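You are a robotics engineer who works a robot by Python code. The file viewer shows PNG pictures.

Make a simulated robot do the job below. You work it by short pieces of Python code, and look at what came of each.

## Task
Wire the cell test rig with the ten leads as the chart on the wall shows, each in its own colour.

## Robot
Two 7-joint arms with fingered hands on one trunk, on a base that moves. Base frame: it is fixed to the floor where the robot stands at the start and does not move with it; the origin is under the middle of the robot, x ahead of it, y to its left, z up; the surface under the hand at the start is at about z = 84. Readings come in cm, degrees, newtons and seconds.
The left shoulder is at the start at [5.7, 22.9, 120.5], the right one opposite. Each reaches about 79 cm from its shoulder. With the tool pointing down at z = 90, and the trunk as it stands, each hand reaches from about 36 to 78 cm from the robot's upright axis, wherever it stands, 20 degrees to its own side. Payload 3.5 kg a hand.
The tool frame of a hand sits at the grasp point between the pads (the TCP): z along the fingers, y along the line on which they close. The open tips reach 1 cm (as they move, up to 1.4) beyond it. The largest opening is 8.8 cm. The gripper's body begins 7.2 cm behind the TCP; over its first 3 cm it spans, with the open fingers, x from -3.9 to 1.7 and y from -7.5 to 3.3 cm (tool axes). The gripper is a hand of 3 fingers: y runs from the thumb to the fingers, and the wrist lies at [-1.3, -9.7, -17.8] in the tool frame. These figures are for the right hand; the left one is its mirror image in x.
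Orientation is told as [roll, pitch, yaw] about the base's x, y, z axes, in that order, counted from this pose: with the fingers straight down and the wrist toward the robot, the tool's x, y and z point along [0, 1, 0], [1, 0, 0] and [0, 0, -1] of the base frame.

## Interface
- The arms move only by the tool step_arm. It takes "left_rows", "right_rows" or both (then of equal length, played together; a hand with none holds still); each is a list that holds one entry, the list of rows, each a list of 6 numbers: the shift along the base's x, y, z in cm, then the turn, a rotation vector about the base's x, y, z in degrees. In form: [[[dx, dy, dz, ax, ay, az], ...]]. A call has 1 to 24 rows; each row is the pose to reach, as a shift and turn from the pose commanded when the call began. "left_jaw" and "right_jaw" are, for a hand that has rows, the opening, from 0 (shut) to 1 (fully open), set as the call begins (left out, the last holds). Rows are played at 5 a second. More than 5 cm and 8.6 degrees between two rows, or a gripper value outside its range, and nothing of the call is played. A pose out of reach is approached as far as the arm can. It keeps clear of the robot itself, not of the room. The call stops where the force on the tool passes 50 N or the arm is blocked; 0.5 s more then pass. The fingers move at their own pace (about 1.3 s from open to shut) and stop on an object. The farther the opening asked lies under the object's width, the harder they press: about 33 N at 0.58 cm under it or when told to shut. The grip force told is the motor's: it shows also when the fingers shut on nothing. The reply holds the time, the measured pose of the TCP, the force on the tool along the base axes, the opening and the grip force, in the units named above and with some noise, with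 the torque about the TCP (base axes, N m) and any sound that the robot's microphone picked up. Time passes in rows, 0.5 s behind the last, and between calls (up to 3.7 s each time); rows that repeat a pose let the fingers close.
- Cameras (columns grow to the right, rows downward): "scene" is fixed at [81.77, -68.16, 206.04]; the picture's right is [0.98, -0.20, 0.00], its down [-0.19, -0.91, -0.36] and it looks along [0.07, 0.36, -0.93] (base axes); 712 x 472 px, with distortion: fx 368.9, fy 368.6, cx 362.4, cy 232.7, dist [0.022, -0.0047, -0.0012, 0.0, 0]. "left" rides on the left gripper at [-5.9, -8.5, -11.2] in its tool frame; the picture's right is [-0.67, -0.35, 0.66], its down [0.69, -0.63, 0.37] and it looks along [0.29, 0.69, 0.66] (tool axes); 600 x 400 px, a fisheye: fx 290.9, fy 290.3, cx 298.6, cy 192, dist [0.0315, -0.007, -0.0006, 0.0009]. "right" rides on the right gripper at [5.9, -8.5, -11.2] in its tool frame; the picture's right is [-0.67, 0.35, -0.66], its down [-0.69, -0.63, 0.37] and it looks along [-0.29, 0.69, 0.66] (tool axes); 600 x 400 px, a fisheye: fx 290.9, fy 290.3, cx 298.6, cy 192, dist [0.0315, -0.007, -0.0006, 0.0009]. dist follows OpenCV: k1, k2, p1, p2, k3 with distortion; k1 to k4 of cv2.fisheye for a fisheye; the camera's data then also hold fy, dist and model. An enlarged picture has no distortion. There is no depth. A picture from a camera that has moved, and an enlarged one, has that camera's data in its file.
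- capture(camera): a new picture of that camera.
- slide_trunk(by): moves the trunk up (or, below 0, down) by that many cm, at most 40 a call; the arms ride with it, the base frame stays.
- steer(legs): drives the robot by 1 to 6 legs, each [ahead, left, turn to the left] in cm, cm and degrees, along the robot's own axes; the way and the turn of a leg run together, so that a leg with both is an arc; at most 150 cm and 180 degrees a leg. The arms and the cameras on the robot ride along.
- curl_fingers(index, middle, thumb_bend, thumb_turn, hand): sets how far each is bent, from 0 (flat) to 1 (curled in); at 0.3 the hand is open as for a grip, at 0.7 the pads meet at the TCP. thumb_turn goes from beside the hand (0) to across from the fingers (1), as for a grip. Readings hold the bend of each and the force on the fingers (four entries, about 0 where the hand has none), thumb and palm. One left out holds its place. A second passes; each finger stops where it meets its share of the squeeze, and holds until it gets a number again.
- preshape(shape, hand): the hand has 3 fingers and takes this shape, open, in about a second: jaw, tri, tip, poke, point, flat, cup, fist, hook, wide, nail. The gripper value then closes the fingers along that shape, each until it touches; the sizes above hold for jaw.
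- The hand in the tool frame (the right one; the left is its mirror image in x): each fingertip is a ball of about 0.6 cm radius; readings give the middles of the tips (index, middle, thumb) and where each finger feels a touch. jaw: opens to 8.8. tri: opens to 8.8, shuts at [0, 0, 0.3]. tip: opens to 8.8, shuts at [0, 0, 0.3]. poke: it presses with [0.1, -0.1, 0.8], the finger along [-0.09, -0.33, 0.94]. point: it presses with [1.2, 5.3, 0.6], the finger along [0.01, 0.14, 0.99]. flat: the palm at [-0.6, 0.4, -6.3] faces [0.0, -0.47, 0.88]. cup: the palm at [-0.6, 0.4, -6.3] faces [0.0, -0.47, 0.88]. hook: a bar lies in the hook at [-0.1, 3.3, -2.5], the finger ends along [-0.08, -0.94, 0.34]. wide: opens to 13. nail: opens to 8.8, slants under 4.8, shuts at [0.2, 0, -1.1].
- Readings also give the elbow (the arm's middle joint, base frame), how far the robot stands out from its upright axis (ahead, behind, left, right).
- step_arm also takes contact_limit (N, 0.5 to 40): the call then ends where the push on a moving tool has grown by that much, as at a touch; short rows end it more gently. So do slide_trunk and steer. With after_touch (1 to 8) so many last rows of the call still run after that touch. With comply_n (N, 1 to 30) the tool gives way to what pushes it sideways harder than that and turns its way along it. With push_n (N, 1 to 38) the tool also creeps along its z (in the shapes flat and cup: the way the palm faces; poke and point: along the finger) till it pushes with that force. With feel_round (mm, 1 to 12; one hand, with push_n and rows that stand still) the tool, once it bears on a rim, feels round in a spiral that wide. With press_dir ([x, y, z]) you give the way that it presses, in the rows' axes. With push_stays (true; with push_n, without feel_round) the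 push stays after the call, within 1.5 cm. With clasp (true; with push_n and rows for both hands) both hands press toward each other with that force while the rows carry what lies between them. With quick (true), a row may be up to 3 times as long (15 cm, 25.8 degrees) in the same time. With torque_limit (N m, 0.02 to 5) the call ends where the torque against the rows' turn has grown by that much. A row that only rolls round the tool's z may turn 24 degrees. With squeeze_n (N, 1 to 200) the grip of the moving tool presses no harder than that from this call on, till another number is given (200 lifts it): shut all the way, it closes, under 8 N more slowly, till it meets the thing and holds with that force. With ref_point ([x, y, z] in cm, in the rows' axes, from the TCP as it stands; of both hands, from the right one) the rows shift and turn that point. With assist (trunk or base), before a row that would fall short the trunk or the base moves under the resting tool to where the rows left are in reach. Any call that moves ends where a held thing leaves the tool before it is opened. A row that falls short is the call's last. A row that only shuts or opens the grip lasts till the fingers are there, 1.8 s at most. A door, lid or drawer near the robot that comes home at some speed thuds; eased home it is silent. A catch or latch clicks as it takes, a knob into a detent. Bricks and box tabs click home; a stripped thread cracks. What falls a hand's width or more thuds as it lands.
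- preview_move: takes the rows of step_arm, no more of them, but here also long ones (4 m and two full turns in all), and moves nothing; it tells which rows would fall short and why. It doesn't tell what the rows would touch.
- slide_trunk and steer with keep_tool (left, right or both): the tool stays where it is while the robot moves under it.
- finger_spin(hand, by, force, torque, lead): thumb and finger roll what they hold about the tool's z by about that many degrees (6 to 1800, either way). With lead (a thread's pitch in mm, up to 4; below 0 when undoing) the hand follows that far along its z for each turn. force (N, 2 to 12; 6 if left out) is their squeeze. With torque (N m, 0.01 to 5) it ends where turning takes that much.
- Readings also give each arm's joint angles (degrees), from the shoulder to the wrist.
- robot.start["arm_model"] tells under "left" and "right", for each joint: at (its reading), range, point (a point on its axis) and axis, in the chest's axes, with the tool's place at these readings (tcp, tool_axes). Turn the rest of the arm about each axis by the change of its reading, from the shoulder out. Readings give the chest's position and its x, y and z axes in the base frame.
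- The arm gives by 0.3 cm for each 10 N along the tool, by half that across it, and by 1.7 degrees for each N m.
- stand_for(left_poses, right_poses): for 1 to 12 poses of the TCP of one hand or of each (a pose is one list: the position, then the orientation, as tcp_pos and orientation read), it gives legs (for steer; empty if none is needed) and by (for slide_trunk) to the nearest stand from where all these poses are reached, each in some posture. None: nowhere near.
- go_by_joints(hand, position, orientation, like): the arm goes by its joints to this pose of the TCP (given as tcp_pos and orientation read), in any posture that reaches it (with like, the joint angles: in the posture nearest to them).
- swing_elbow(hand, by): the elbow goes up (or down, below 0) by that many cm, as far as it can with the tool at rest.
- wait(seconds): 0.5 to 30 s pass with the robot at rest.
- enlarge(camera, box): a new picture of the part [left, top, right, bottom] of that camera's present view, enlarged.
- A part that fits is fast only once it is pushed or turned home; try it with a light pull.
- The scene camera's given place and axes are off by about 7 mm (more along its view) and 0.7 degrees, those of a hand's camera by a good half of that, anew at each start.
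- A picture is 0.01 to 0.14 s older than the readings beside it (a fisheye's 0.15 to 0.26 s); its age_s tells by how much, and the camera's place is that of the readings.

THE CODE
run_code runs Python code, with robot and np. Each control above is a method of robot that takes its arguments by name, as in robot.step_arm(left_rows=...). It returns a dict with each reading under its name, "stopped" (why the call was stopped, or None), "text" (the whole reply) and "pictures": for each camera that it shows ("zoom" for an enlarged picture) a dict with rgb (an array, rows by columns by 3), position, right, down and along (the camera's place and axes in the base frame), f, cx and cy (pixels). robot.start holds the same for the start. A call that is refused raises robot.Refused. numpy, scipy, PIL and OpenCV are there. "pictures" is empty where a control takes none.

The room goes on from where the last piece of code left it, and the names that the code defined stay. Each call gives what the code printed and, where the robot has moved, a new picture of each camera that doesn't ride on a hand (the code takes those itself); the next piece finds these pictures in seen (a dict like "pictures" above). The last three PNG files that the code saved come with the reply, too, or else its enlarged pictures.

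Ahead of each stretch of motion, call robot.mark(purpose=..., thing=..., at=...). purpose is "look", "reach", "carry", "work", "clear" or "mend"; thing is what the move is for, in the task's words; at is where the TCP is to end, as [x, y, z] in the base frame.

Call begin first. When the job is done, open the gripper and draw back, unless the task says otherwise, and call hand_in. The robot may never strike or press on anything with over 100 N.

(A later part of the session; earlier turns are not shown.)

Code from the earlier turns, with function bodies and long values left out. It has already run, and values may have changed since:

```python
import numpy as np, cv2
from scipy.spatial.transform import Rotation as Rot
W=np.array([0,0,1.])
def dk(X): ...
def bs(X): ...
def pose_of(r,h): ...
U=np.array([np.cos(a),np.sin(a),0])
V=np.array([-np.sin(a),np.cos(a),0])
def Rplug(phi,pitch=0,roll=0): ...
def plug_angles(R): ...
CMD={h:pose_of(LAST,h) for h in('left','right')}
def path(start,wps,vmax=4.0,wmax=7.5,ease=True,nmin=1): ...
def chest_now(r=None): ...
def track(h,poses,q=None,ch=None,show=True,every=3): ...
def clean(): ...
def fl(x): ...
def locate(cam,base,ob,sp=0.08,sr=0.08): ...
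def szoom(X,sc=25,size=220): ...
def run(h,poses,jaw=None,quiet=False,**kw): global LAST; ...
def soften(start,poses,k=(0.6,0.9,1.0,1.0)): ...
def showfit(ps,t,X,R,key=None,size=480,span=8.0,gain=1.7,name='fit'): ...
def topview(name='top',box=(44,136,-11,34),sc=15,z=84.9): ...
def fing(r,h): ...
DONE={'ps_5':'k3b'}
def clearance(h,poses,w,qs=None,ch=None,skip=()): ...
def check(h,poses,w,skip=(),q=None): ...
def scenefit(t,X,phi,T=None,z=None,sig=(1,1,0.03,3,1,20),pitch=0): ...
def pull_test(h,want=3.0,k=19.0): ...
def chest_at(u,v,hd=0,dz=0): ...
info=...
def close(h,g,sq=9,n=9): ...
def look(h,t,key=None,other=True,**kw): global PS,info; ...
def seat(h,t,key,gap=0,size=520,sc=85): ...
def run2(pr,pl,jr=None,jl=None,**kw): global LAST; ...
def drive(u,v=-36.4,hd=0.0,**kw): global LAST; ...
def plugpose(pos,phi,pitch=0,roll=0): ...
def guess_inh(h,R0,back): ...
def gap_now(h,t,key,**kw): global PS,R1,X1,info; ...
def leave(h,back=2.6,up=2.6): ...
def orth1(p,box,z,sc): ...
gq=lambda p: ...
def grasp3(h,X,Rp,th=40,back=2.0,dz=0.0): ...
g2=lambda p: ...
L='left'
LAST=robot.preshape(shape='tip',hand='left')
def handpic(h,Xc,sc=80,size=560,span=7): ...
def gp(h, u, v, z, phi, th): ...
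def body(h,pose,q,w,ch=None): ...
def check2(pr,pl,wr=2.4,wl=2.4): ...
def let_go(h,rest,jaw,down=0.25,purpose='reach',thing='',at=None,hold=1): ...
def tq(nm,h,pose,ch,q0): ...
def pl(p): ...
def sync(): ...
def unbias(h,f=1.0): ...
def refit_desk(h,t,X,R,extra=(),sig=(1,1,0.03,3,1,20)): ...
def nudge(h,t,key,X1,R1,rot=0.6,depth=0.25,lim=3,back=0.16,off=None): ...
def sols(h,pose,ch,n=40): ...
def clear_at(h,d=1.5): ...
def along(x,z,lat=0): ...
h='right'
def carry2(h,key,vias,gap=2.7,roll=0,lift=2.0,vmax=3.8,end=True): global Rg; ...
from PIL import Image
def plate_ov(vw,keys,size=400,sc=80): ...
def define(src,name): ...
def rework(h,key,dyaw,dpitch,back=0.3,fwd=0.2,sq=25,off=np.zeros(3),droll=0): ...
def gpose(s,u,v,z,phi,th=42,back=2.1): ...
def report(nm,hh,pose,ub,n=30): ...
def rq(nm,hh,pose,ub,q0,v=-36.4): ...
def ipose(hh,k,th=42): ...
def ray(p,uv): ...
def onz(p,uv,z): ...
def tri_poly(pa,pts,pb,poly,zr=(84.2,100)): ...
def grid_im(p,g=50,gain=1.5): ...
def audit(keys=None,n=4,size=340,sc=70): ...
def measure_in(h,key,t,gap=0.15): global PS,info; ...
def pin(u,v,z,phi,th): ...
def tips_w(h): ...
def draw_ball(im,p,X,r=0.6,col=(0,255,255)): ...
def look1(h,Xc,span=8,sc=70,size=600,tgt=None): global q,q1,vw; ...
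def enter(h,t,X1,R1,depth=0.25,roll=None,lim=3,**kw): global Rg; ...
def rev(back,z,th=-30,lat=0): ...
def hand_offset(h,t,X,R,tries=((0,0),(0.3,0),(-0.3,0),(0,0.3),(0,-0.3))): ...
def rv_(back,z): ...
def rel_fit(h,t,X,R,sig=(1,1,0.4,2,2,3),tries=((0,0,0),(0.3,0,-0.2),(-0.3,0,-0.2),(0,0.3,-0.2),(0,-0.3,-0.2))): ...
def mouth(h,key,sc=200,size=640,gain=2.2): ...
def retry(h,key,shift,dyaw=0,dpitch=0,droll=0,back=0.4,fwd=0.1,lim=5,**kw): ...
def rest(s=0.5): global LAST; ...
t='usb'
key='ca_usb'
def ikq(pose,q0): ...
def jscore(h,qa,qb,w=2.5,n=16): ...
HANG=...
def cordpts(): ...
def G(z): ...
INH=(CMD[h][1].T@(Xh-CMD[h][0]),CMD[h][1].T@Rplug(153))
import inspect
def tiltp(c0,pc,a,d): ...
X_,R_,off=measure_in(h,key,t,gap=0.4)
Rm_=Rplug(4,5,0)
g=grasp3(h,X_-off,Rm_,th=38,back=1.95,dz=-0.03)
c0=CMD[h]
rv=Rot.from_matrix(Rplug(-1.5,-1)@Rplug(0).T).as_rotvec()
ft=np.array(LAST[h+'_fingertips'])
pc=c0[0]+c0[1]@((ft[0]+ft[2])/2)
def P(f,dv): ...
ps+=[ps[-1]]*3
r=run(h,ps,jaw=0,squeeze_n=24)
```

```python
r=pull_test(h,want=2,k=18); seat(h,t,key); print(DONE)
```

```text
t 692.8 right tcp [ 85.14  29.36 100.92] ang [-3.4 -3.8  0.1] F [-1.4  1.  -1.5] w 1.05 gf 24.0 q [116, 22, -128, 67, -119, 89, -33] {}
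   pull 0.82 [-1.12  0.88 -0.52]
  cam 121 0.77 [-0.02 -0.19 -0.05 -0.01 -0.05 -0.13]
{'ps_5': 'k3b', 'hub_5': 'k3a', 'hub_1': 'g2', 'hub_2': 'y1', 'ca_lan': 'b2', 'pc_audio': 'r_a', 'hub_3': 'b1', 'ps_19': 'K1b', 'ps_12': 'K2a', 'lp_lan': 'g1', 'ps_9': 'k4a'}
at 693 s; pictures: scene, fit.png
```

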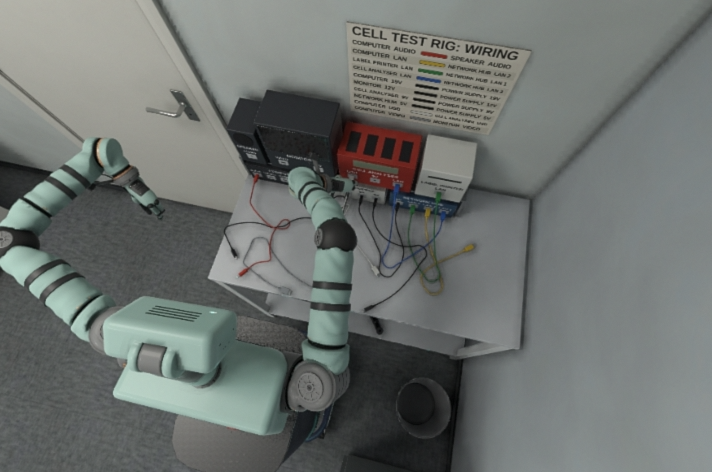

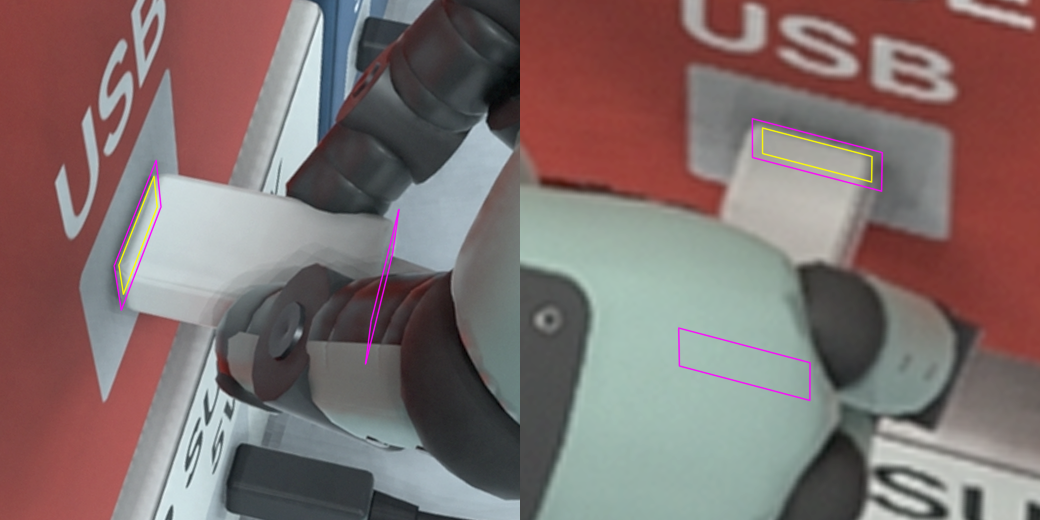

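```python
DONE['ca_usb']='w2'
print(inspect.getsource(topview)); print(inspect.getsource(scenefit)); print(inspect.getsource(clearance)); print(HANG)
topview('tv',(42,-12,140,34),13); clean()
```

```text
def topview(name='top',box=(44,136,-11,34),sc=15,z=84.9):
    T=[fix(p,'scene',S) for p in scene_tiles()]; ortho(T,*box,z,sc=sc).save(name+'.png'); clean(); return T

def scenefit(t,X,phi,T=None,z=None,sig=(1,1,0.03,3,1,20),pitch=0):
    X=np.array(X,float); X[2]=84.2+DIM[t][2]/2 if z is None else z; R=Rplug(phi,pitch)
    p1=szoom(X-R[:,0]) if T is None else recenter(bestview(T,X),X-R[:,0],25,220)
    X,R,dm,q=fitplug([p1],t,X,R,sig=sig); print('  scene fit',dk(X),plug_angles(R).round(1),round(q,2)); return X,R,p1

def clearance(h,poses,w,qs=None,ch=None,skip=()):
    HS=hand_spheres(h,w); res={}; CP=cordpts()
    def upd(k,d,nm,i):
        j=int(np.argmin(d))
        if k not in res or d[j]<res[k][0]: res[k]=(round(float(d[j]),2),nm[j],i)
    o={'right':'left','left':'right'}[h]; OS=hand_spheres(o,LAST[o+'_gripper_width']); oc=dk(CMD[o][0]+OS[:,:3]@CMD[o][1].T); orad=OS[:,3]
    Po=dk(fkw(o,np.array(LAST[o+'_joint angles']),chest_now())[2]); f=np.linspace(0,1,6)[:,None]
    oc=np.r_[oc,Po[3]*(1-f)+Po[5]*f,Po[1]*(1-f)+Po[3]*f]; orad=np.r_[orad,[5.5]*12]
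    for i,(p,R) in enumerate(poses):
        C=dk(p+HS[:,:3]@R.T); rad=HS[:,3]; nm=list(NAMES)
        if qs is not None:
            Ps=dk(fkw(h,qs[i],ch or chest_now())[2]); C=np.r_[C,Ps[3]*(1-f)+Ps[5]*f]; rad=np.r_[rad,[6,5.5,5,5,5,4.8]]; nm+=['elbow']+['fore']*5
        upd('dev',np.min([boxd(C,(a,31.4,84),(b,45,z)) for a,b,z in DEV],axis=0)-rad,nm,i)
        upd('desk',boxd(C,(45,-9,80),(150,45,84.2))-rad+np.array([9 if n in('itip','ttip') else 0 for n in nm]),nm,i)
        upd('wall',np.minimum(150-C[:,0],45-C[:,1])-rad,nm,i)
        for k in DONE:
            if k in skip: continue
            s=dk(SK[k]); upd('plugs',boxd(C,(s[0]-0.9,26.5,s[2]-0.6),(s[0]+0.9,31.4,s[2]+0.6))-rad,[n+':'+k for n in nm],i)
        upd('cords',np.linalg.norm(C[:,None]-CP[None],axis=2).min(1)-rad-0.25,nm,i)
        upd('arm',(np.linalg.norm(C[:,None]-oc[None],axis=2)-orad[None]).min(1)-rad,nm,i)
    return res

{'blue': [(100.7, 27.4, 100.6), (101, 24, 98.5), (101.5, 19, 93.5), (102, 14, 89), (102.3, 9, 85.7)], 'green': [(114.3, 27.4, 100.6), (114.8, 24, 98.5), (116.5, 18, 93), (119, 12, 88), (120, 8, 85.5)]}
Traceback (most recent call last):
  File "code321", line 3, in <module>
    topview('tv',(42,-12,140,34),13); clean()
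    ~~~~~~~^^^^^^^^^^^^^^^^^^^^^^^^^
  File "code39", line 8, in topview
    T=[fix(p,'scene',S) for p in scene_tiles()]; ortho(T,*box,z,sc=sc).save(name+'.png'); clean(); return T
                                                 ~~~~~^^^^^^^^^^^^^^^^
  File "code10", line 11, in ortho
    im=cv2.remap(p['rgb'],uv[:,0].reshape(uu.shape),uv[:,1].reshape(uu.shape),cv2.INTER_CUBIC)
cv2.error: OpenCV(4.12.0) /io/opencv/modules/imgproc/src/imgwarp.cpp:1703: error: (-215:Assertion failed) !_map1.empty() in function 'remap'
at 693 s; pictures: 2747_zoom.png, 2748_zoom.png, 2749_zoom.png
```

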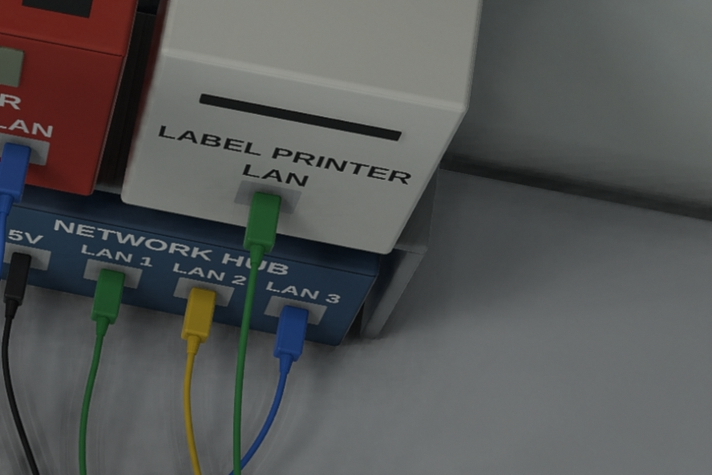

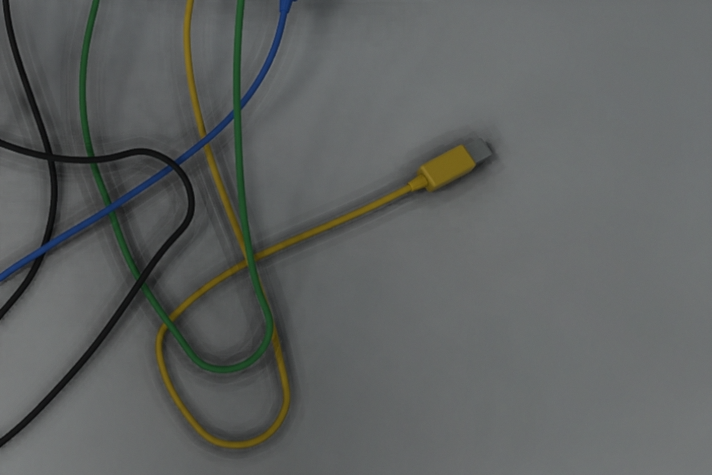

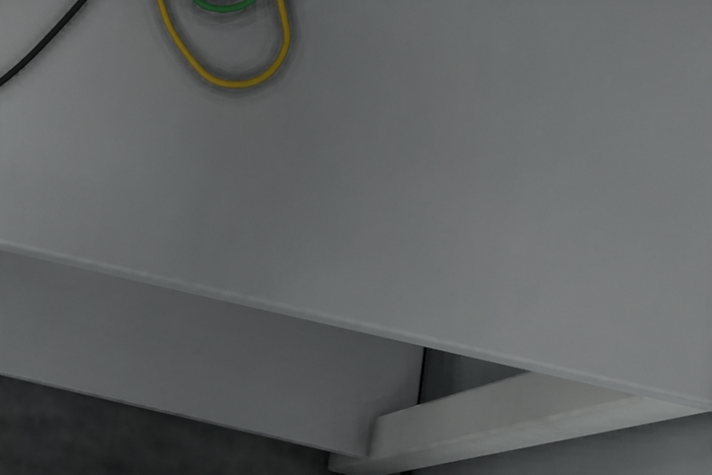

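```python
topview('tv',(42,140,-12,34),13); clean()
```

```text
at 693 s; pictures: tv.png
```

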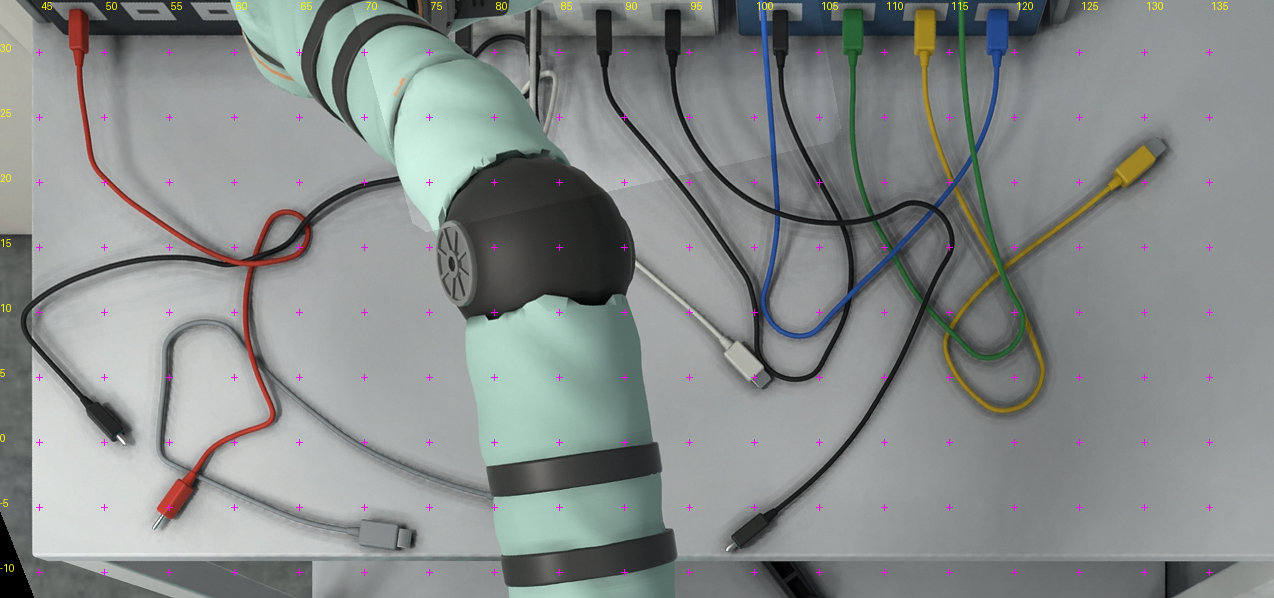

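```python
HANG['white']=[(85.7,27.4,100.6),(85.7,24.5,98.5),(85.5,22.5,93),(85.5,21,86.5)]
ch=chest_now()
lv=leave(h)
ps=lv+path(lv[-1],[gp(h,90,14,108,340,38),gp(h,100,4,107,290,38),gp(h,108,0,104,235,40)],vmax=4.2)
check(h,ps,2.6,skip=('ca_usb',))
tr=track(h,ps,every=4)
X_w,R_w,p1=scenefit('usb',bs([99.8,5.5,0]),217)
for ub in (77,78.5,80):
    rq('w1',L,grasp3(L,X_w,R_w,th=45),ub,np.array([89,3,-107,48,-16,36,137.]))
showfit([p1],'usb',X_w,R_w,None); clean()
```

```text
  check 24 rows {'dev': (1.25, 'ttip', 1), 'desk': (16.8, 'tip2', 1), 'wall': (14.85, 'ttip', 1), 'plugs': (11.14, 'idip:ca_lan', 1), 'cords': (1.24, 'mdip', 0), 'arm': (34.26, 'wrist', 5)} | ik ok True [ 110.   67. -123.   88.  -98.  140.   21.] | every row is in reach
0 True [ 115.   23. -126.   66. -121.   90.  -34.] elb [ 91.  -1. 129.] wr [ 75.  18. 115.]
4 True [ 121.   29. -122.   80. -125.   96.  -32.] elb [ 93.  -2. 133.] wr [ 75.  15. 119.]
8 True [ 131.   39. -123.  106. -122.  113.  -16.] elb [ 97.  -6. 138.] wr [ 77.   6. 121.]
12 True [ 129.   45. -125.  108. -113.  125.   -4.] elb [100.  -6. 138.] wr [ 81.   6. 121.]
16 True [ 124.   53. -127.  103. -106.  132.    5.] elb [105.  -6. 136.] wr [ 88.  10. 120.]
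20 True [ 117.   62. -126.   95. -101.  138.   15.] elb [110.  -7. 133.] wr [ 97.  14. 118.]
23 True [ 110.   67. -123.   88.  -98.  140.   21.] elb [113.  -8. 130.] wr [103.  15. 117.]
  scene fit [100.22   5.3   84.65] [-135.5    0.5    3.7] 0.62
w1 left 77 [  88.    8. -107.   61.    9.   16.  127.] marg 31.0 [[60.0, -1.0, 112.0], [82.0, 9.0, 96.0]] {'dev': (17.37, 'wrist'), 'plugs': (13.29, 'wrist:ca_usb')}
w1 left 78.5 [  88.   11. -107.   65.   11.   15.  124.] marg 34.0 [[60.0, -1.0, 112.0], [82.0, 9.0, 96.0]] {'dev': (17.37, 'wrist'), 'plugs': (13.29, 'wrist:ca_usb')}
w1 left 80 [  87.   14. -107.   68.   11.   15.  123.] marg 37.0 [[60.0, -1.0, 112.0], [82.0, 9.0, 96.0]] {'dev': (17.37, 'wrist'), 'plugs': (13.29, 'wrist:ca_usb')}
at 693 s; pictures: scene, fit.png
```

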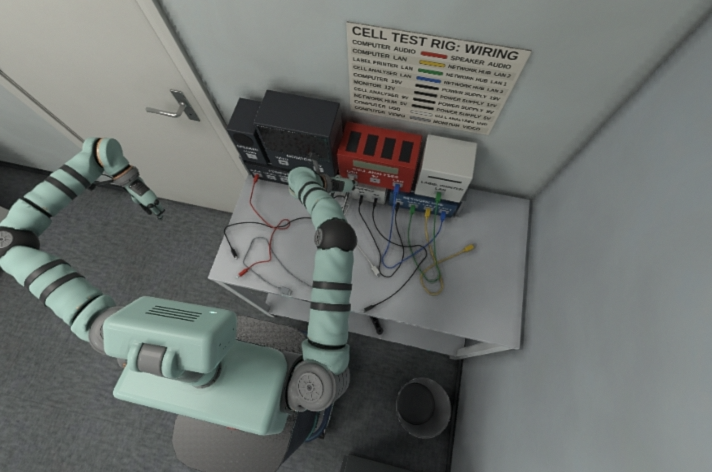

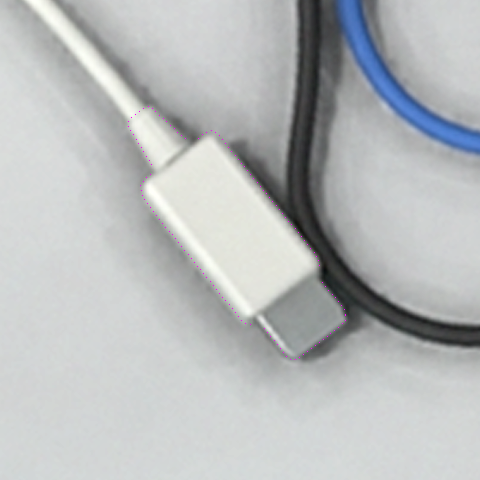

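```python
chB=chest_at(78,-36.4)
pl=path(CMD[L],[gp(L,48,0,107,185,28),gp(L,66,0,104,205,38)],vmax=1.7)
print(len(pl)); trl=track(L,pl,every=5); print(clearance(L,pl,2.5,[x[0] for x in trl]))
sh=U*7.2
st=(pl[-1][0]+sh,pl[-1][1])
g=grasp3(L,X_w,R_w,th=45,back=2.1); ap=(g[0]-R_w[:,0]*1.5+W*4.5,g[1])
pl2=path(st,[gp(L,88,6,96,220,44),ap],vmax=3.5)+path(ap,[g],vmax=1)
tr2=track(L,pl2,q=trl[-1][0],ch=chB,every=3); print(clearance(L,pl2,2.5,[x[0] for x in tr2],ch=chB))
# carry simulation
INH_s=INH; INH=(g[1].T@(X_w-g[0]),g[1].T@R_w)
wp=[plugpose((97,3,88),215),plugpose((88,0,90),180),plugpose((76,1,91),125),plugpose((66,8,91),60),plugpose((60.5,19,89.5),12),plugpose((60,28.7,88.2),0)]
pc_=path(g,wp,vmax=3.8); tr3=track(L,pc_,q=tr2[-1][0],ch=chB,every=3); print(clearance(L,pc_,1.2,[x[0] for x in tr3],ch=chB))
INH=INH_s; clean()
```

```text
21
0 True [ 95.  90. -92.  90. -74. 115.  59.] elb [ 21. -18. 128.] wr [ 26.  10. 125.]
5 True [ 90.  88. -85. 101. -64. 100.  89.] elb [ 21. -17. 127.] wr [ 33.   9. 123.]
10 True [ 88.  82. -82. 107. -58.  84. 115.] elb [ 22. -14. 126.] wr [ 40.   9. 122.]
15 True [ 90.  74. -83. 111. -53.  66. 136.] elb [ 25. -11. 125.] wr [ 46.   8. 120.]
20 True [ 97.  65. -94. 113. -45.  46. 150.] elb [ 29.  -7. 126.] wr [ 52.   7. 117.]
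{'dev': (19.12, 'wrist', 14), 'desk': (19.96, 'tip2', 20), 'wall': (30.02, 'wrist', 0), 'plugs': (28.0, 'mmcp:ca_usb', 20), 'cords': (27.69, 'mmcp', 20), 'arm': (9.81, 'palm1', 20)}
0 True [100.  63. -96. 111. -41.  43. 151.] elb [ 37.  -6. 126.] wr [ 60.   7. 117.]
3 True [ 103.   46. -105.  100.  -24.   28.  151.] elb [ 45.  -2. 125.] wr [ 67.  10. 112.]
6 True [ 100.   29. -107.   86.   -4.   18.  142.] elb [ 52.   0. 121.] wr [ 75.  10. 106.]
9 True [  94.   15. -107.   70.    7.   16.  132.] elb [ 59.  -0. 115.] wr [ 81.  10. 100.]
12 True [  91.   12. -108.   67.   13.   16.  125.] elb [ 60.  -1. 114.] wr [81. 10. 98.]
15 True [  89.   10. -109.   64.   16.   16.  120.] elb [ 60.  -1. 112.] wr [82.  9. 96.]
{'dev': (16.15, 'wrist', 7), 'desk': (0.31, 'tip2', 15), 'wall': (29.75, 'wrist', 7), 'plugs': (11.71, 'flange:ca_usb', 8), 'cords': (1.2, 'idip', 15), 'arm': (0.23, 'fore', 4)}
0 True [  93.   12. -112.   67.   16.   19.  121.] elb [ 60.  -1. 114.] wr [81. 10. 98.]
3 True [ 100.   15. -117.   68.    1.   46.  115.] elb [ 59.  -0. 118.] wr [ 78.  13. 101.]
6 True [  97.   13. -114.   56.  -23.   77.  103.] elb [ 60.  -0. 117.] wr [ 78.  16. 102.]
9 True [  94.    7. -110.   40.  -48.  109.   81.] elb [ 63.  -1. 114.] wr [ 80.  19. 102.]
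12 True [  94.   -0. -112.   30.  -74.  137.   49.] elb [ 66.  -2. 113.] wr [ 82.  19. 103.]
15 True [  98.   -2. -118.   35.  -90.  148.   24.] elb [ 67.  -3. 115.] wr [ 85.  17. 103.]
18 True [ 103.   -0. -122.   47.  -96.  144.   13.] elb [ 67.  -2. 117.] wr [ 86.  14. 103.]
21 True [ 108.    4. -123.   63. -102.  133.   10.] elb [ 66.  -2. 120.] wr [ 85.  10. 103.]
24 True [ 111.    9. -125.   80. -110.  120.   11.] elb [ 64.  -1. 123.] wr [ 82.   6. 103.]
27 True [ 112.   16. -129.   92. -123.  106.   10.] elb [ 60.  -1. 125.] wr [ 77.   5. 102.]
30 True [ 110.   22. -133.   90. -136.   92.    4.] elb [ 57.  -0. 124.] wr [ 72.   8. 101.]
32 True [ 105.   23. -132.   78. -140.   83.   -5.] elb [ 56.   0. 122.] wr [ 70.  13. 100.]
{'dev': (4.16, 'itip', 32), 'desk': (1.87, 'tip2', 0), 'wall': (17.76, 'itip', 32), 'plugs': (3.51, 'wrist:ca_usb', 12), 'cords': (2.93, 'wrist', 12), 'arm': (-0.76, 'wrist', 11)}
at 693 s; pictures: none, as the robot has not moved
```

```python
robot.mark(purpose='clear',thing='white plug in CELL ANALYSER USB',at=fl(ps[-1][0]))
pl_=[CMD[L]]*3+pl
r=run2(ps,pl_,jr=2.6,jl=2.4)
robot.mark(purpose='reach',thing='white lead, free plug',at=fl(g[0]))
drive(78,-36.4); sync()
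topview('tv',(42,140,-12,34),13); clean()
```

```text
t 699.7 right tcp [107.94   0.07 104.21] ang [-125.    0.    0.] F [ 0.3 -0.5 -0.1] w 2.5 gf 0.0 q [114, 65, -130, 89, -92, 134, 22] {}
t 699.7 left tcp [ 66.12   0.09 104.2 ] ang [-155.2   -1.7   -0.1] F [-0.2  0.4  0.5] w 2.18 gf 0.1 q [94, 65, -89, 113, -49, 48, 153] {}
base [ 78.46 -36.14  -0.08] None None None {'left': np.float64(0.4), 'right': np.float64(0.26)}
at 701 s; pictures: scene, tv.png
```

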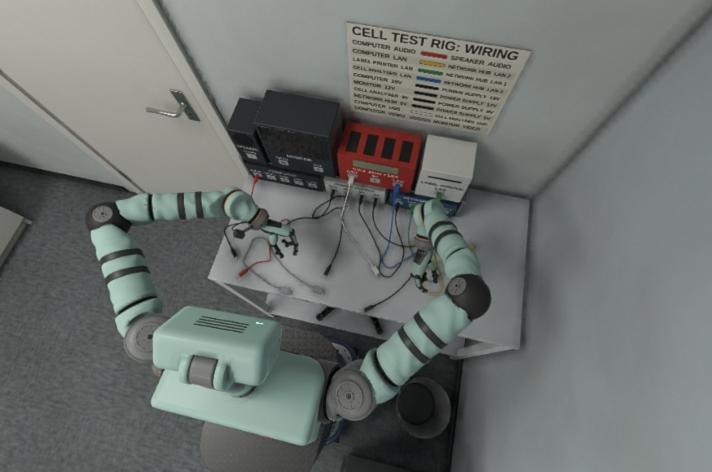

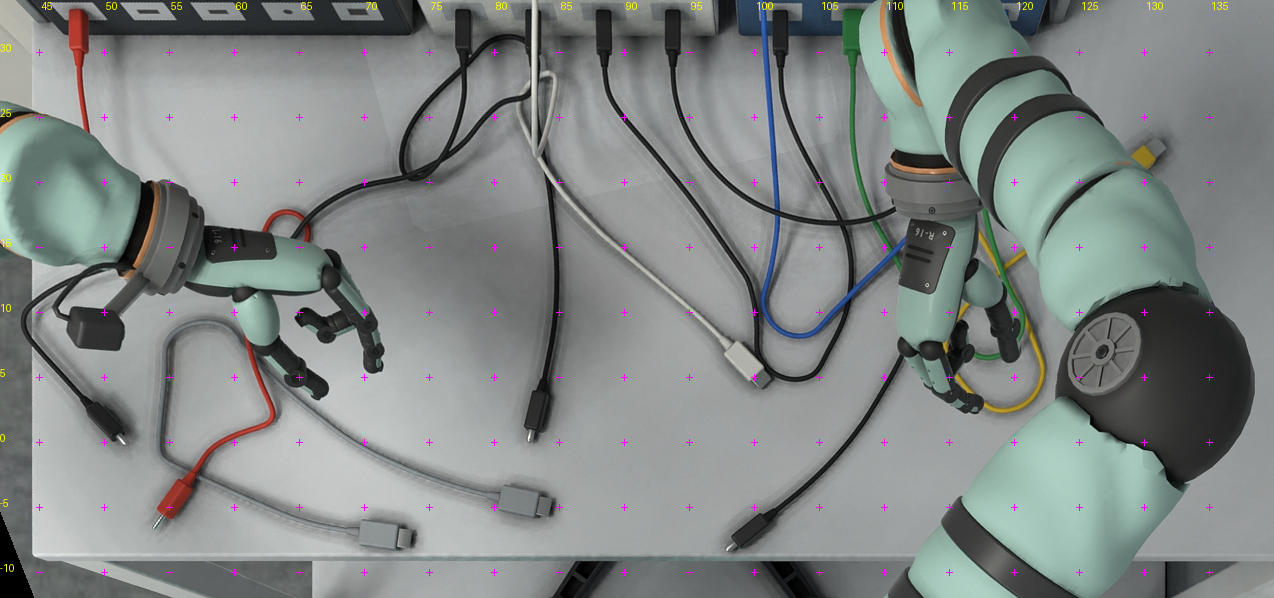

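```python
p=szoom(bs([81,24,88]),sc=42,size=900); a=p['rgb'].astype(float); Image.fromarray(np.clip((a/255)**0.7*270,0,255).astype(np.uint8)).save('z.png'); clean()
```

```text
at 701 s; pictures: z.png
```

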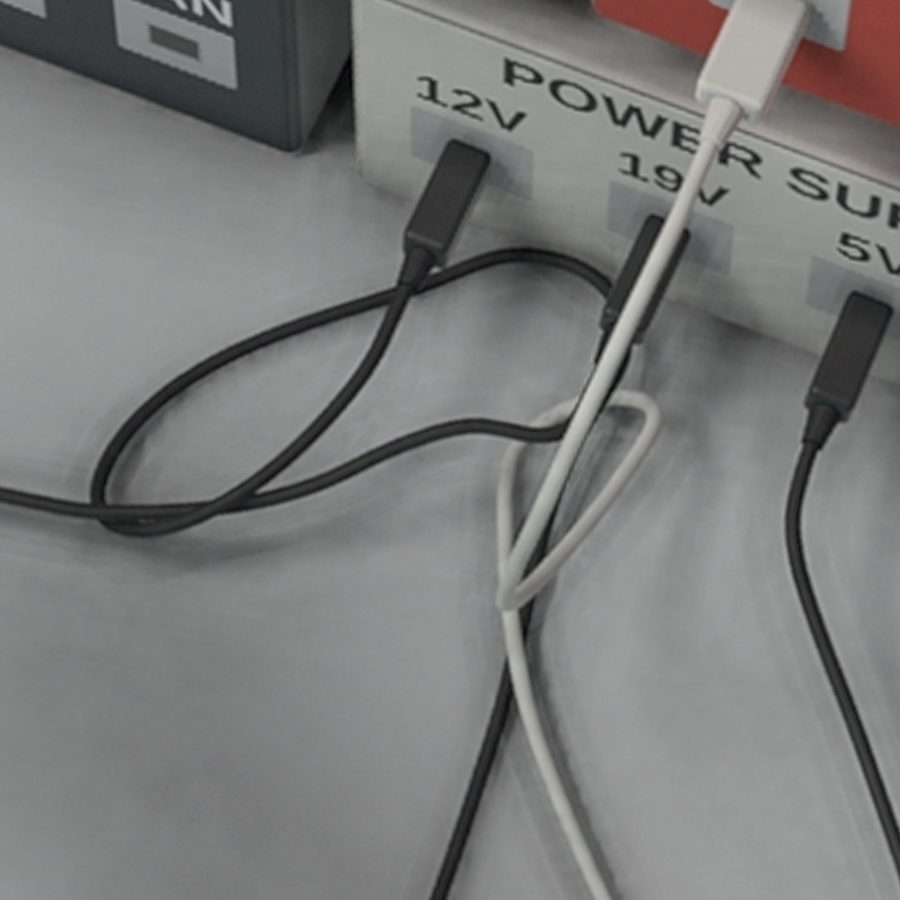

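```python
HANG['white']=[(85.7,27.4,100.6),(85.3,24,98),(84.5,21,92.5),(85,23,87)]
h=L; t='usb'; key='pc_usb'; ch=chest_now()
g=grasp3(L,X_w,Rplug(plug_angles(R_w)[0],0,0),th=45,back=2.15); ap=(g[0]-R_w[:,0]*2.0+W*2.6,g[1])
ps=soften(CMD[L],path(CMD[L],[gp(L,88,5,95,220,44),ap],vmax=3.6))
if check(L,ps,2.4):
    run(L,ps,jaw=2.45); rest()
    X0,R0,p1=refit_desk(L,t,X_w,R_w)
    Xh,Rh=rel_fit(L,t,X0,R0)
    look1(L,X0-R0[:,0]*1.5,span=8,sc=70)
```

```text
check 13 rows {'dev': (15.38, 'wrist', 11), 'desk': (3.09, 'tip2', 11), 'wall': (28.98, 'wrist', 12), 'plugs': (11.03, 'wrist:ca_usb', 11), 'cords': (2.69, 'idip', 11), 'arm': (20.63, 'imcp', 7)} | ik ok True [  92.   12. -112.   64.    9.   20.  130.] | every row is in reach
t 704.6 left tcp [96.92  8.3  87.49] ang [-135.3    5.     0.2] F [ 0.4 -0.5 -0.5] w 2.17 gf 0.0 q [88, 15, -103, 67, -18, 18, 151] {}
  scene fit [100.23   5.3   84.65] [-135.5    0.6    6.1] 0.74
  plug [100.1    5.7   84.59] [-135.6    0.7    5.4] q 0.7 tips in plug frame [[-3.82, 1.66, 2.6], [-3.89, -2.05, 2.96]]
at 705 s; pictures: scene, off.png, fit.png
```

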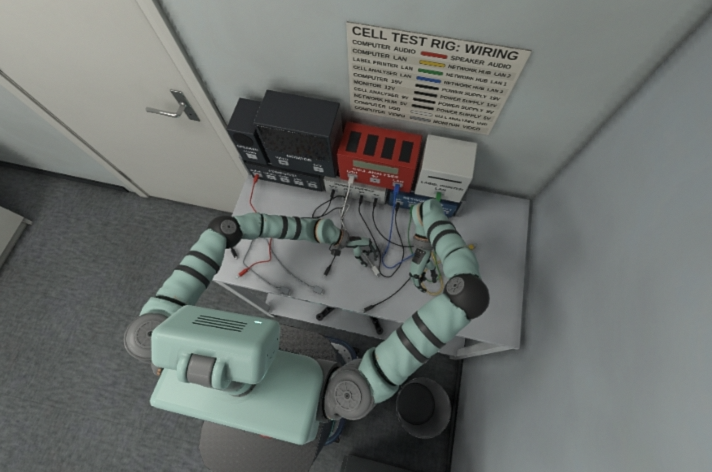

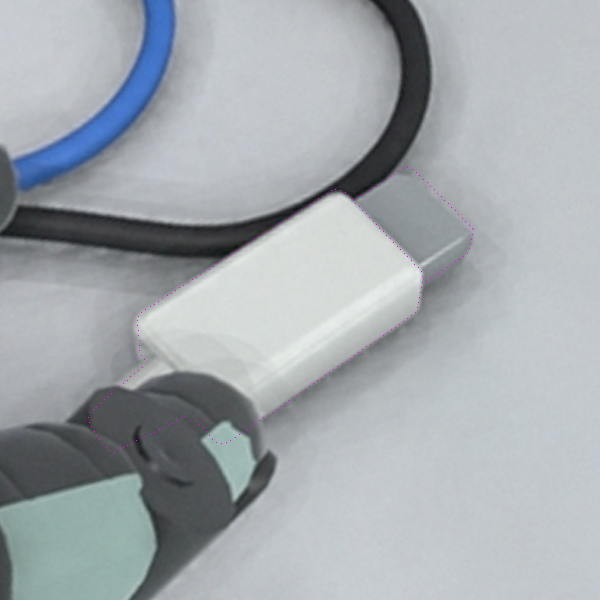

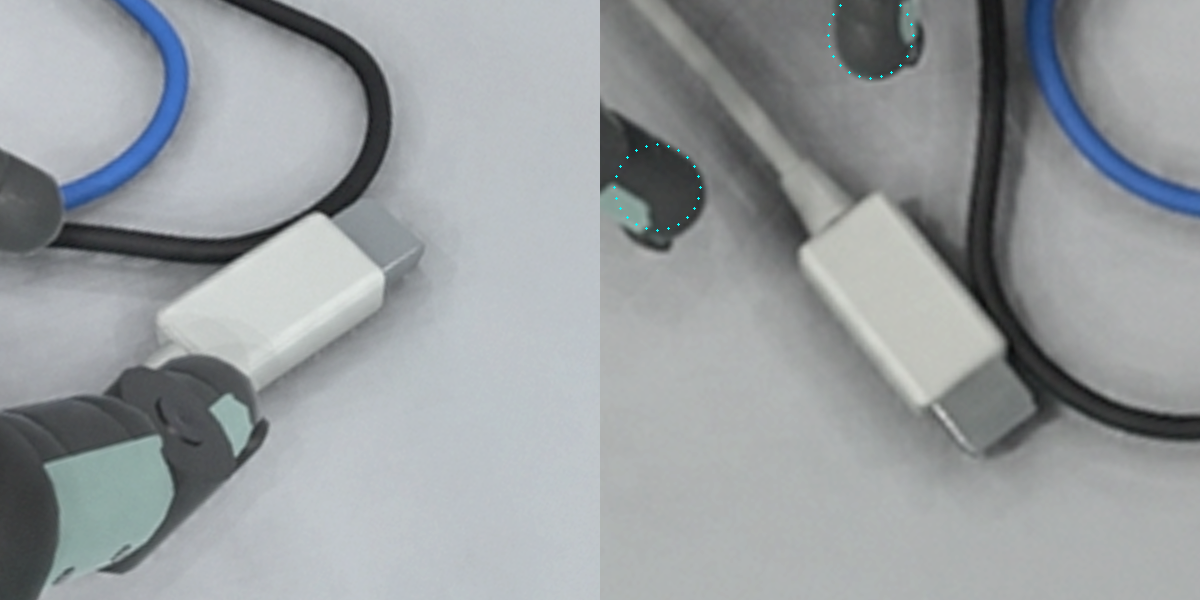

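```python
Rf=Rplug(plug_angles(R0)[0],0,0); Xg=X0*0.6+Xh*0.4; Xg[2]=84.65
tw=tips_w(L); pc=tw.mean(0); c=pose_of(LAST,L); po=c[1].T@(pc-c[0]); print('pinch in tool',po, 'bias',dk(c[0]-CMD[L][0]))
def pinch_pose(P,R,po): return (P-R@po,R)
Rg_=grasp3(L,Xg,Rf,th=45)[1]; P=Xg-Rf[:,0]*2.2-Rf[:,1]*0.12; P[2]=85.15
a1=pinch_pose(P-Rf[:,0]*1.0+W*0.15,Rg_,po); a2=pinch_pose(P,Rg_,po)
ps=path(CMD[L],[a1,a2],vmax=0.7,ease=False)+[a2]
run(L,ps); print(dk(tips_w(L)))
r=run(L,[(a2[0]-W*x,a2[1]) for x in np.arange(0.07,0.6,0.07)],contact_limit=1.5); print(dk(tips_w(L)),((tips_w(L)-Xg)@Rf).round(2))
rest(); look1(L,X0-R0[:,0]*1.5,span=8,sc=90)
```

```text
pinch in tool [ 0.03 -0.01  0.3 ] bias [-0.25 -0.1   0.08]
t 706.6 left tcp [98.22  6.96 85.42] ang [-135.3    5.     0.2] F [ 0.7 -1.  -0.1] w 2.17 gf 0.0 q [86, 12, -103, 65, -18, 16, 150] {}
[[99.7   8.1  85.18]
 [96.99  5.54 85.19]]
t 709.3 left tcp [98.18  7.08 85.03] ang [-135.3    5.     0.2] F [ 0.5 -0.2  0. ] w 2.72 gf 0.0 q [85, 11, -103, 64, -18, 17, 150] {}
  !! stopped/off stopped in row 8 (left hand): the force on the tool changed by as much as was asked; the commanded pose now lies on the row's line, as far along as the tool got 0.32 0.3
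[[99.64  8.18 84.85]
 [96.95  5.6  84.9 ]] [[-2.32  1.52  0.2 ]
 [-2.36 -2.21  0.25]]
at 710 s; pictures: scene, fit.png
```

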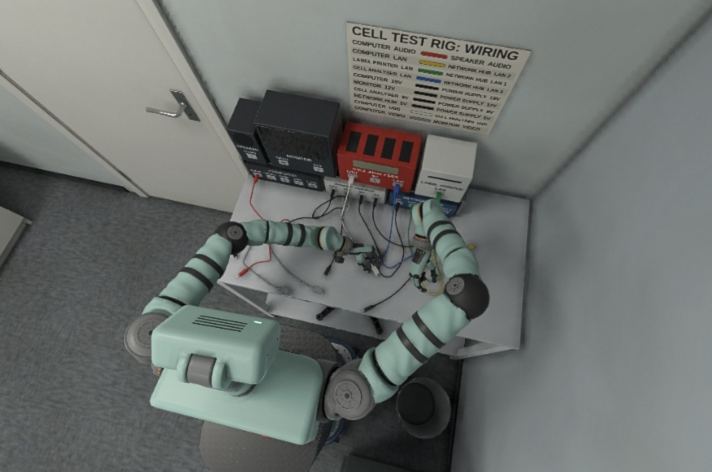

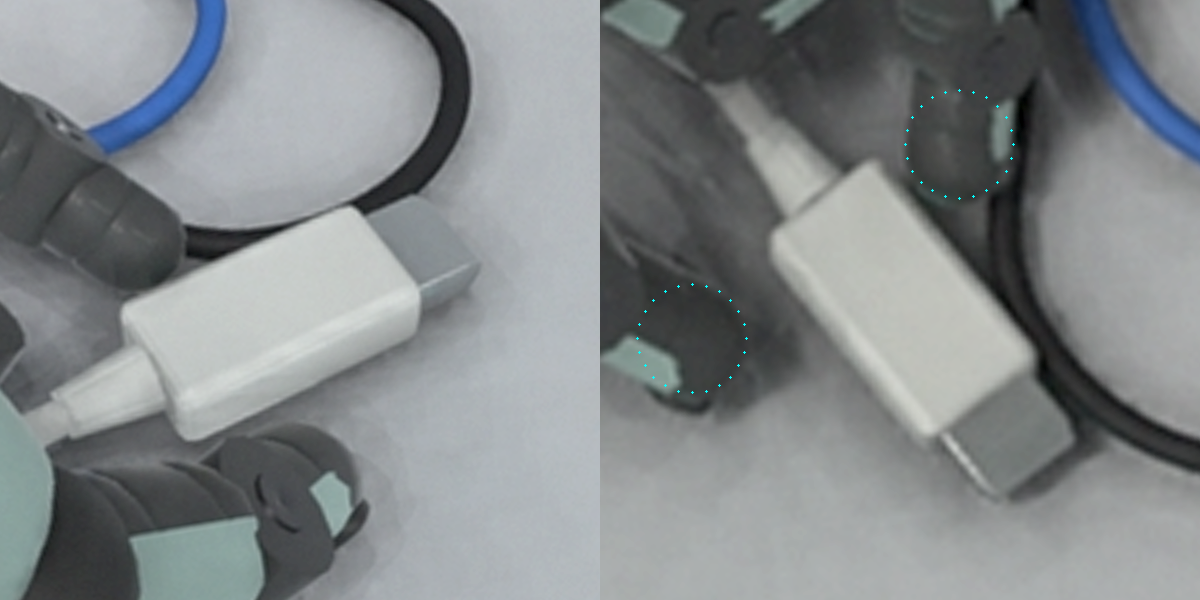

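```python
c=CMD[L]; b=np.array([-0.25,-0.1,0.0])
d=Rf[:,0]*0.38+Rf[:,1]*0.22-bs(b)*0.8
g=(c[0]+d-W*0.04,c[1])
run(L,[(c[0]+d*0.5+W*0.03,c[1]),(c[0]+d+W*0.02,c[1]),g],quiet=True)
r=close(L,g,sq=8,n=8); print(dk(tips_w(L)),((tips_w(L)-Xg)@Rf).round(2),dk(r.get(L+'_mean force',[0,0,0])))
look1(L,X0-R0[:,0]*1.5,span=8,sc=90)
```

```text
t 713.0 left tcp [98.78  6.97 85.06] ang [-135.3    5.     0.2] F [ 0.7 -0.7  2.4] w 0.45 gf 7.9 q [85, 10, -103, 63, -18, 17, 150] {}
   tips [[-0.07, 1.19, 0.4], [0.77, -0.27, -4.79], [-0.07, -1.22, 0.36]] ff [10.6, 0.0, 0.0, 0.1, 12.2, 0.0] touch [[-0.03, 0.9, 0.38], None, [0.05, -0.75, 0.43]] bend [0.63, 1.0, 0.69, 1.0]
[[99.86  7.57 84.83]
 [98.13  5.9  84.85]] [[-1.73  1.26  0.18]
 [-1.75 -1.15  0.2 ]] [-0.37  0.03  2.3 ]
at 713 s; pictures: scene, fit.png
```

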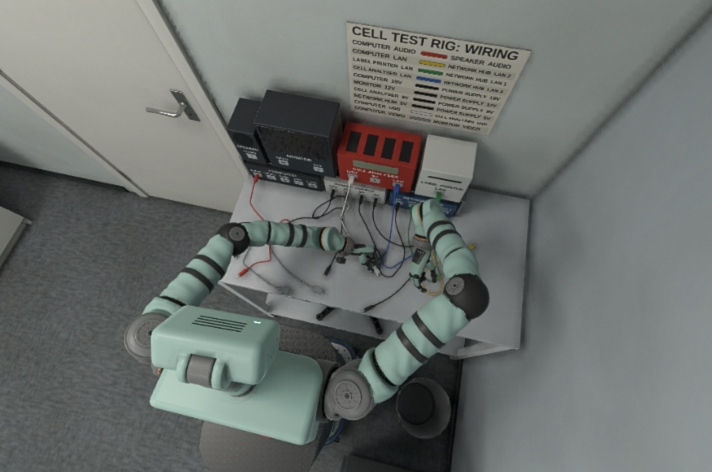

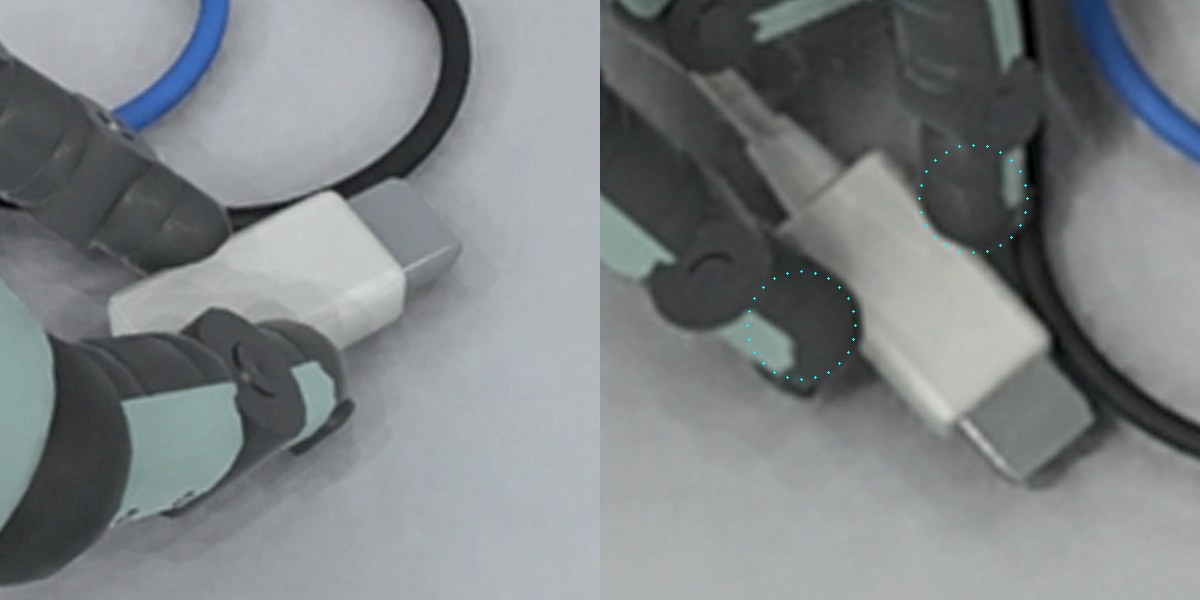

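```python
INH=guess_inh(L,Rplug(plug_angles(R0)[0]+2,0,2),1.8); print(INH[0])
ps=carry2(L,key,[((96,2,88.5),212),((87,-2,90.5),178),((75,-2,91.5),125),((65,5,91.5),62),((60.5,17,90),12)],gap=2.7)
if check(L,ps,1.2):
    robot.mark(purpose='carry',thing='white plug to COMPUTER USB',at=fl(ps[-1][0]))
    r=run(L,ps); fing(r,L); rest()
    X1,R1=look(L,t,key,other=False); clean()
```

```text
[-1.31  0.05  1.69]
  check 39 rows {'dev': (3.88, 'itip', 38), 'desk': (0.65, 'tip2', 0), 'wall': (17.48, 'itip', 38), 'plugs': (6.47, 'ipip:pc_audio', 38), 'cords': (1.43, 'idip', 0), 'arm': (19.24, 'wrist', 20)} | ik ok True [ 102.   25. -131.   78. -143.   80.   -3.] | every row is in reach
t 718.2 left tcp [73.91 -0.49 91.66] ang [105.8   5.2  -1.6] F [ 0.7 -0.5  0.4] w 0.38 gf 3.3 q [105, 6, -122, 60, -72, 124, 42] {}
t 723.0 left tcp [59.88 26.56 88.42] ang [-1.6  5.3 -1.7] F [-0.2  0.4  0.2] w 0.42 gf 4.3 q [106, 22, -137, 80, -137, 76, 2] {}
   tips [[0.05, 1.25, 0.5], [0.73, -0.23, -4.67], [-0.02, -1.23, 0.31]] ff [5.4, 0.0, 0.0, 0.0, 5.3, 0.1] touch [[-0.02, 0.89, 0.4], None, [0.0, -0.72, 0.32]] bend [0.62, 0.99, 0.68, 1.0]
  cams {'left': (172, 0.8, np.float64(0.24))}
  cand 0.66 [-0.14 -2.7   0.07] [0.7 3.5 1.3] q 0.76 pinch [-1.84 -0.09  0.02] 
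  cand 0.63 [-0.16 -2.69  0.04] [0.9 3.2 1.5] q 0.77 pinch [-1.85 -0.11  0.04] 
  cand 0.63 [-0.16 -2.69  0.04] [0.7 3.5 1.3] q 0.76 pinch [-1.85 -0.11  0.04]
at 723 s; pictures: scene, fit.png
```

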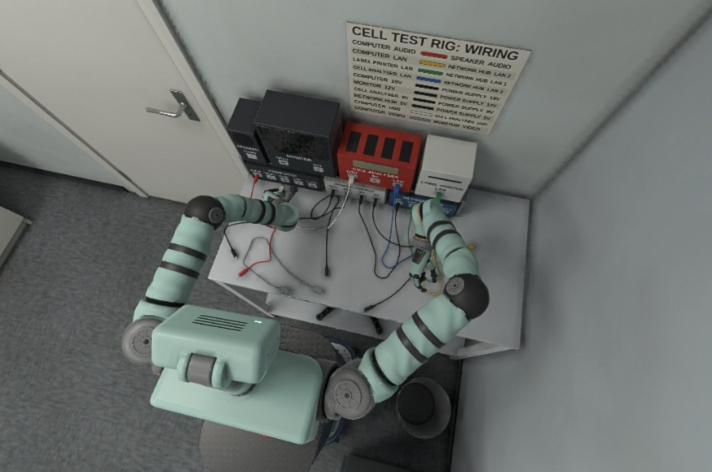

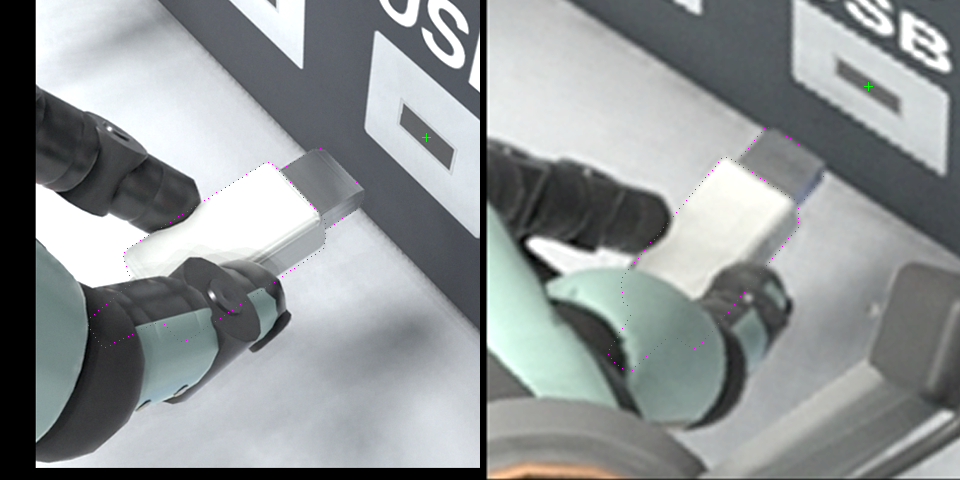

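```python
r=enter(L,t,X1,R1,depth=0.3); rest()
g_=gap_now(L,t,key); print(g_, 'cam off',dk(info[L]['pos']-locate(L,info[L]['base'],[])['pos']))
clear_at(L,0.9); clean()
```

```text
t 726.4 left tcp [59.97 28.55 88.56] ang [-2.6  1.7 -3.4] F [-0.3 -2.4  0.9] w 0.41 gf 7.6 q [103, 25, -131, 73, -136, 74, -9] {}
   tips [[0.05, 1.25, 0.5], [0.78, -0.13, -4.89], [0.12, -1.1, 0.28]] ff [10.2, 0.1, 0.1, 0.0, 9.8, 0.0] touch [[-0.06, 0.85, 0.44], None, [0.14, -0.7, 0.33]] bend [0.63, 1.0, 0.68, 1.0]
  cams {'left': (133, 1.0, np.float64(0.32))}
  cand 0.76 [-0.05 -0.79 -0.17] [-0.1 -1.9  2.4] q 0.66 pinch [-1.78 -0.06  0.08] 
  cand 0.72 [-0.02 -0.82 -0.1 ] [ 0.2 -2.2  1.8] q 0.66 pinch [-1.74 -0.02  0.01] 
  tip offset [-0.05  0.18 -0.2 ]
0.7882995102422579 cam off [-0.16  0.28 -0.03]
  clear [('itip', np.float64(0.95)), ('ttip', np.float64(1.08)), ('idip', np.float64(1.43)), ('tip2', np.float64(1.72))] (6.38, 'mpip:pc_audio', 0)
at 727 s; pictures: scene, fit.png
```

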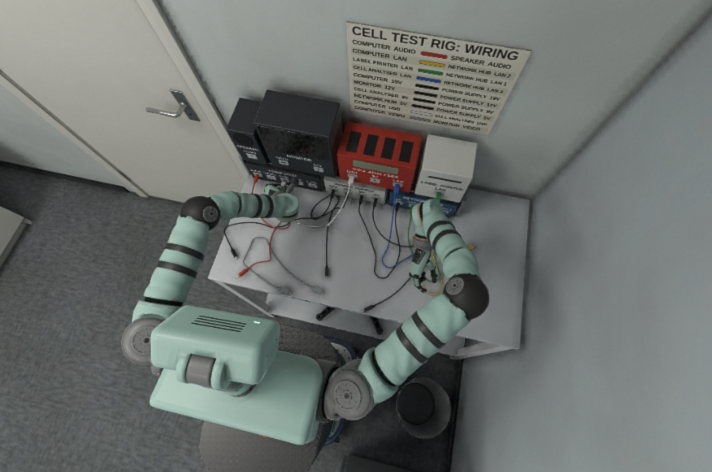

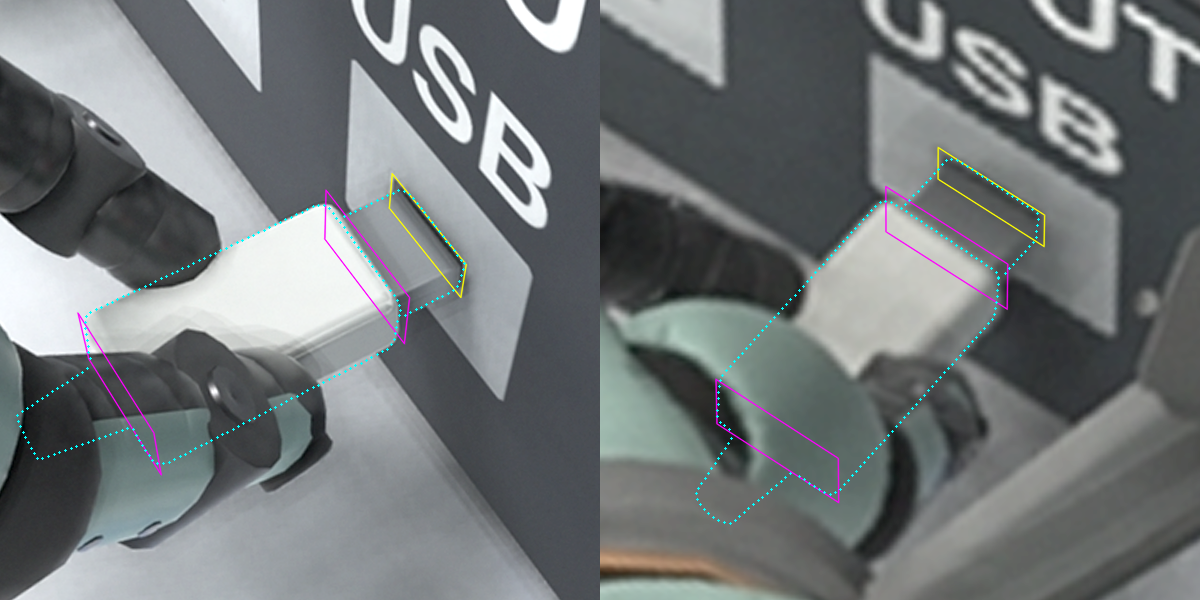

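```python
print(dk(LAST.get(L+'_mean force',[0,0,0])), dk(pose_of(LAST,L)[0]-CMD[L][0])); mouth(L,key)
```

```text
[-0.64 -2.51 -0.36] [-0.06 -0.13 -0.  ]
at 727 s; pictures: fit.png
```

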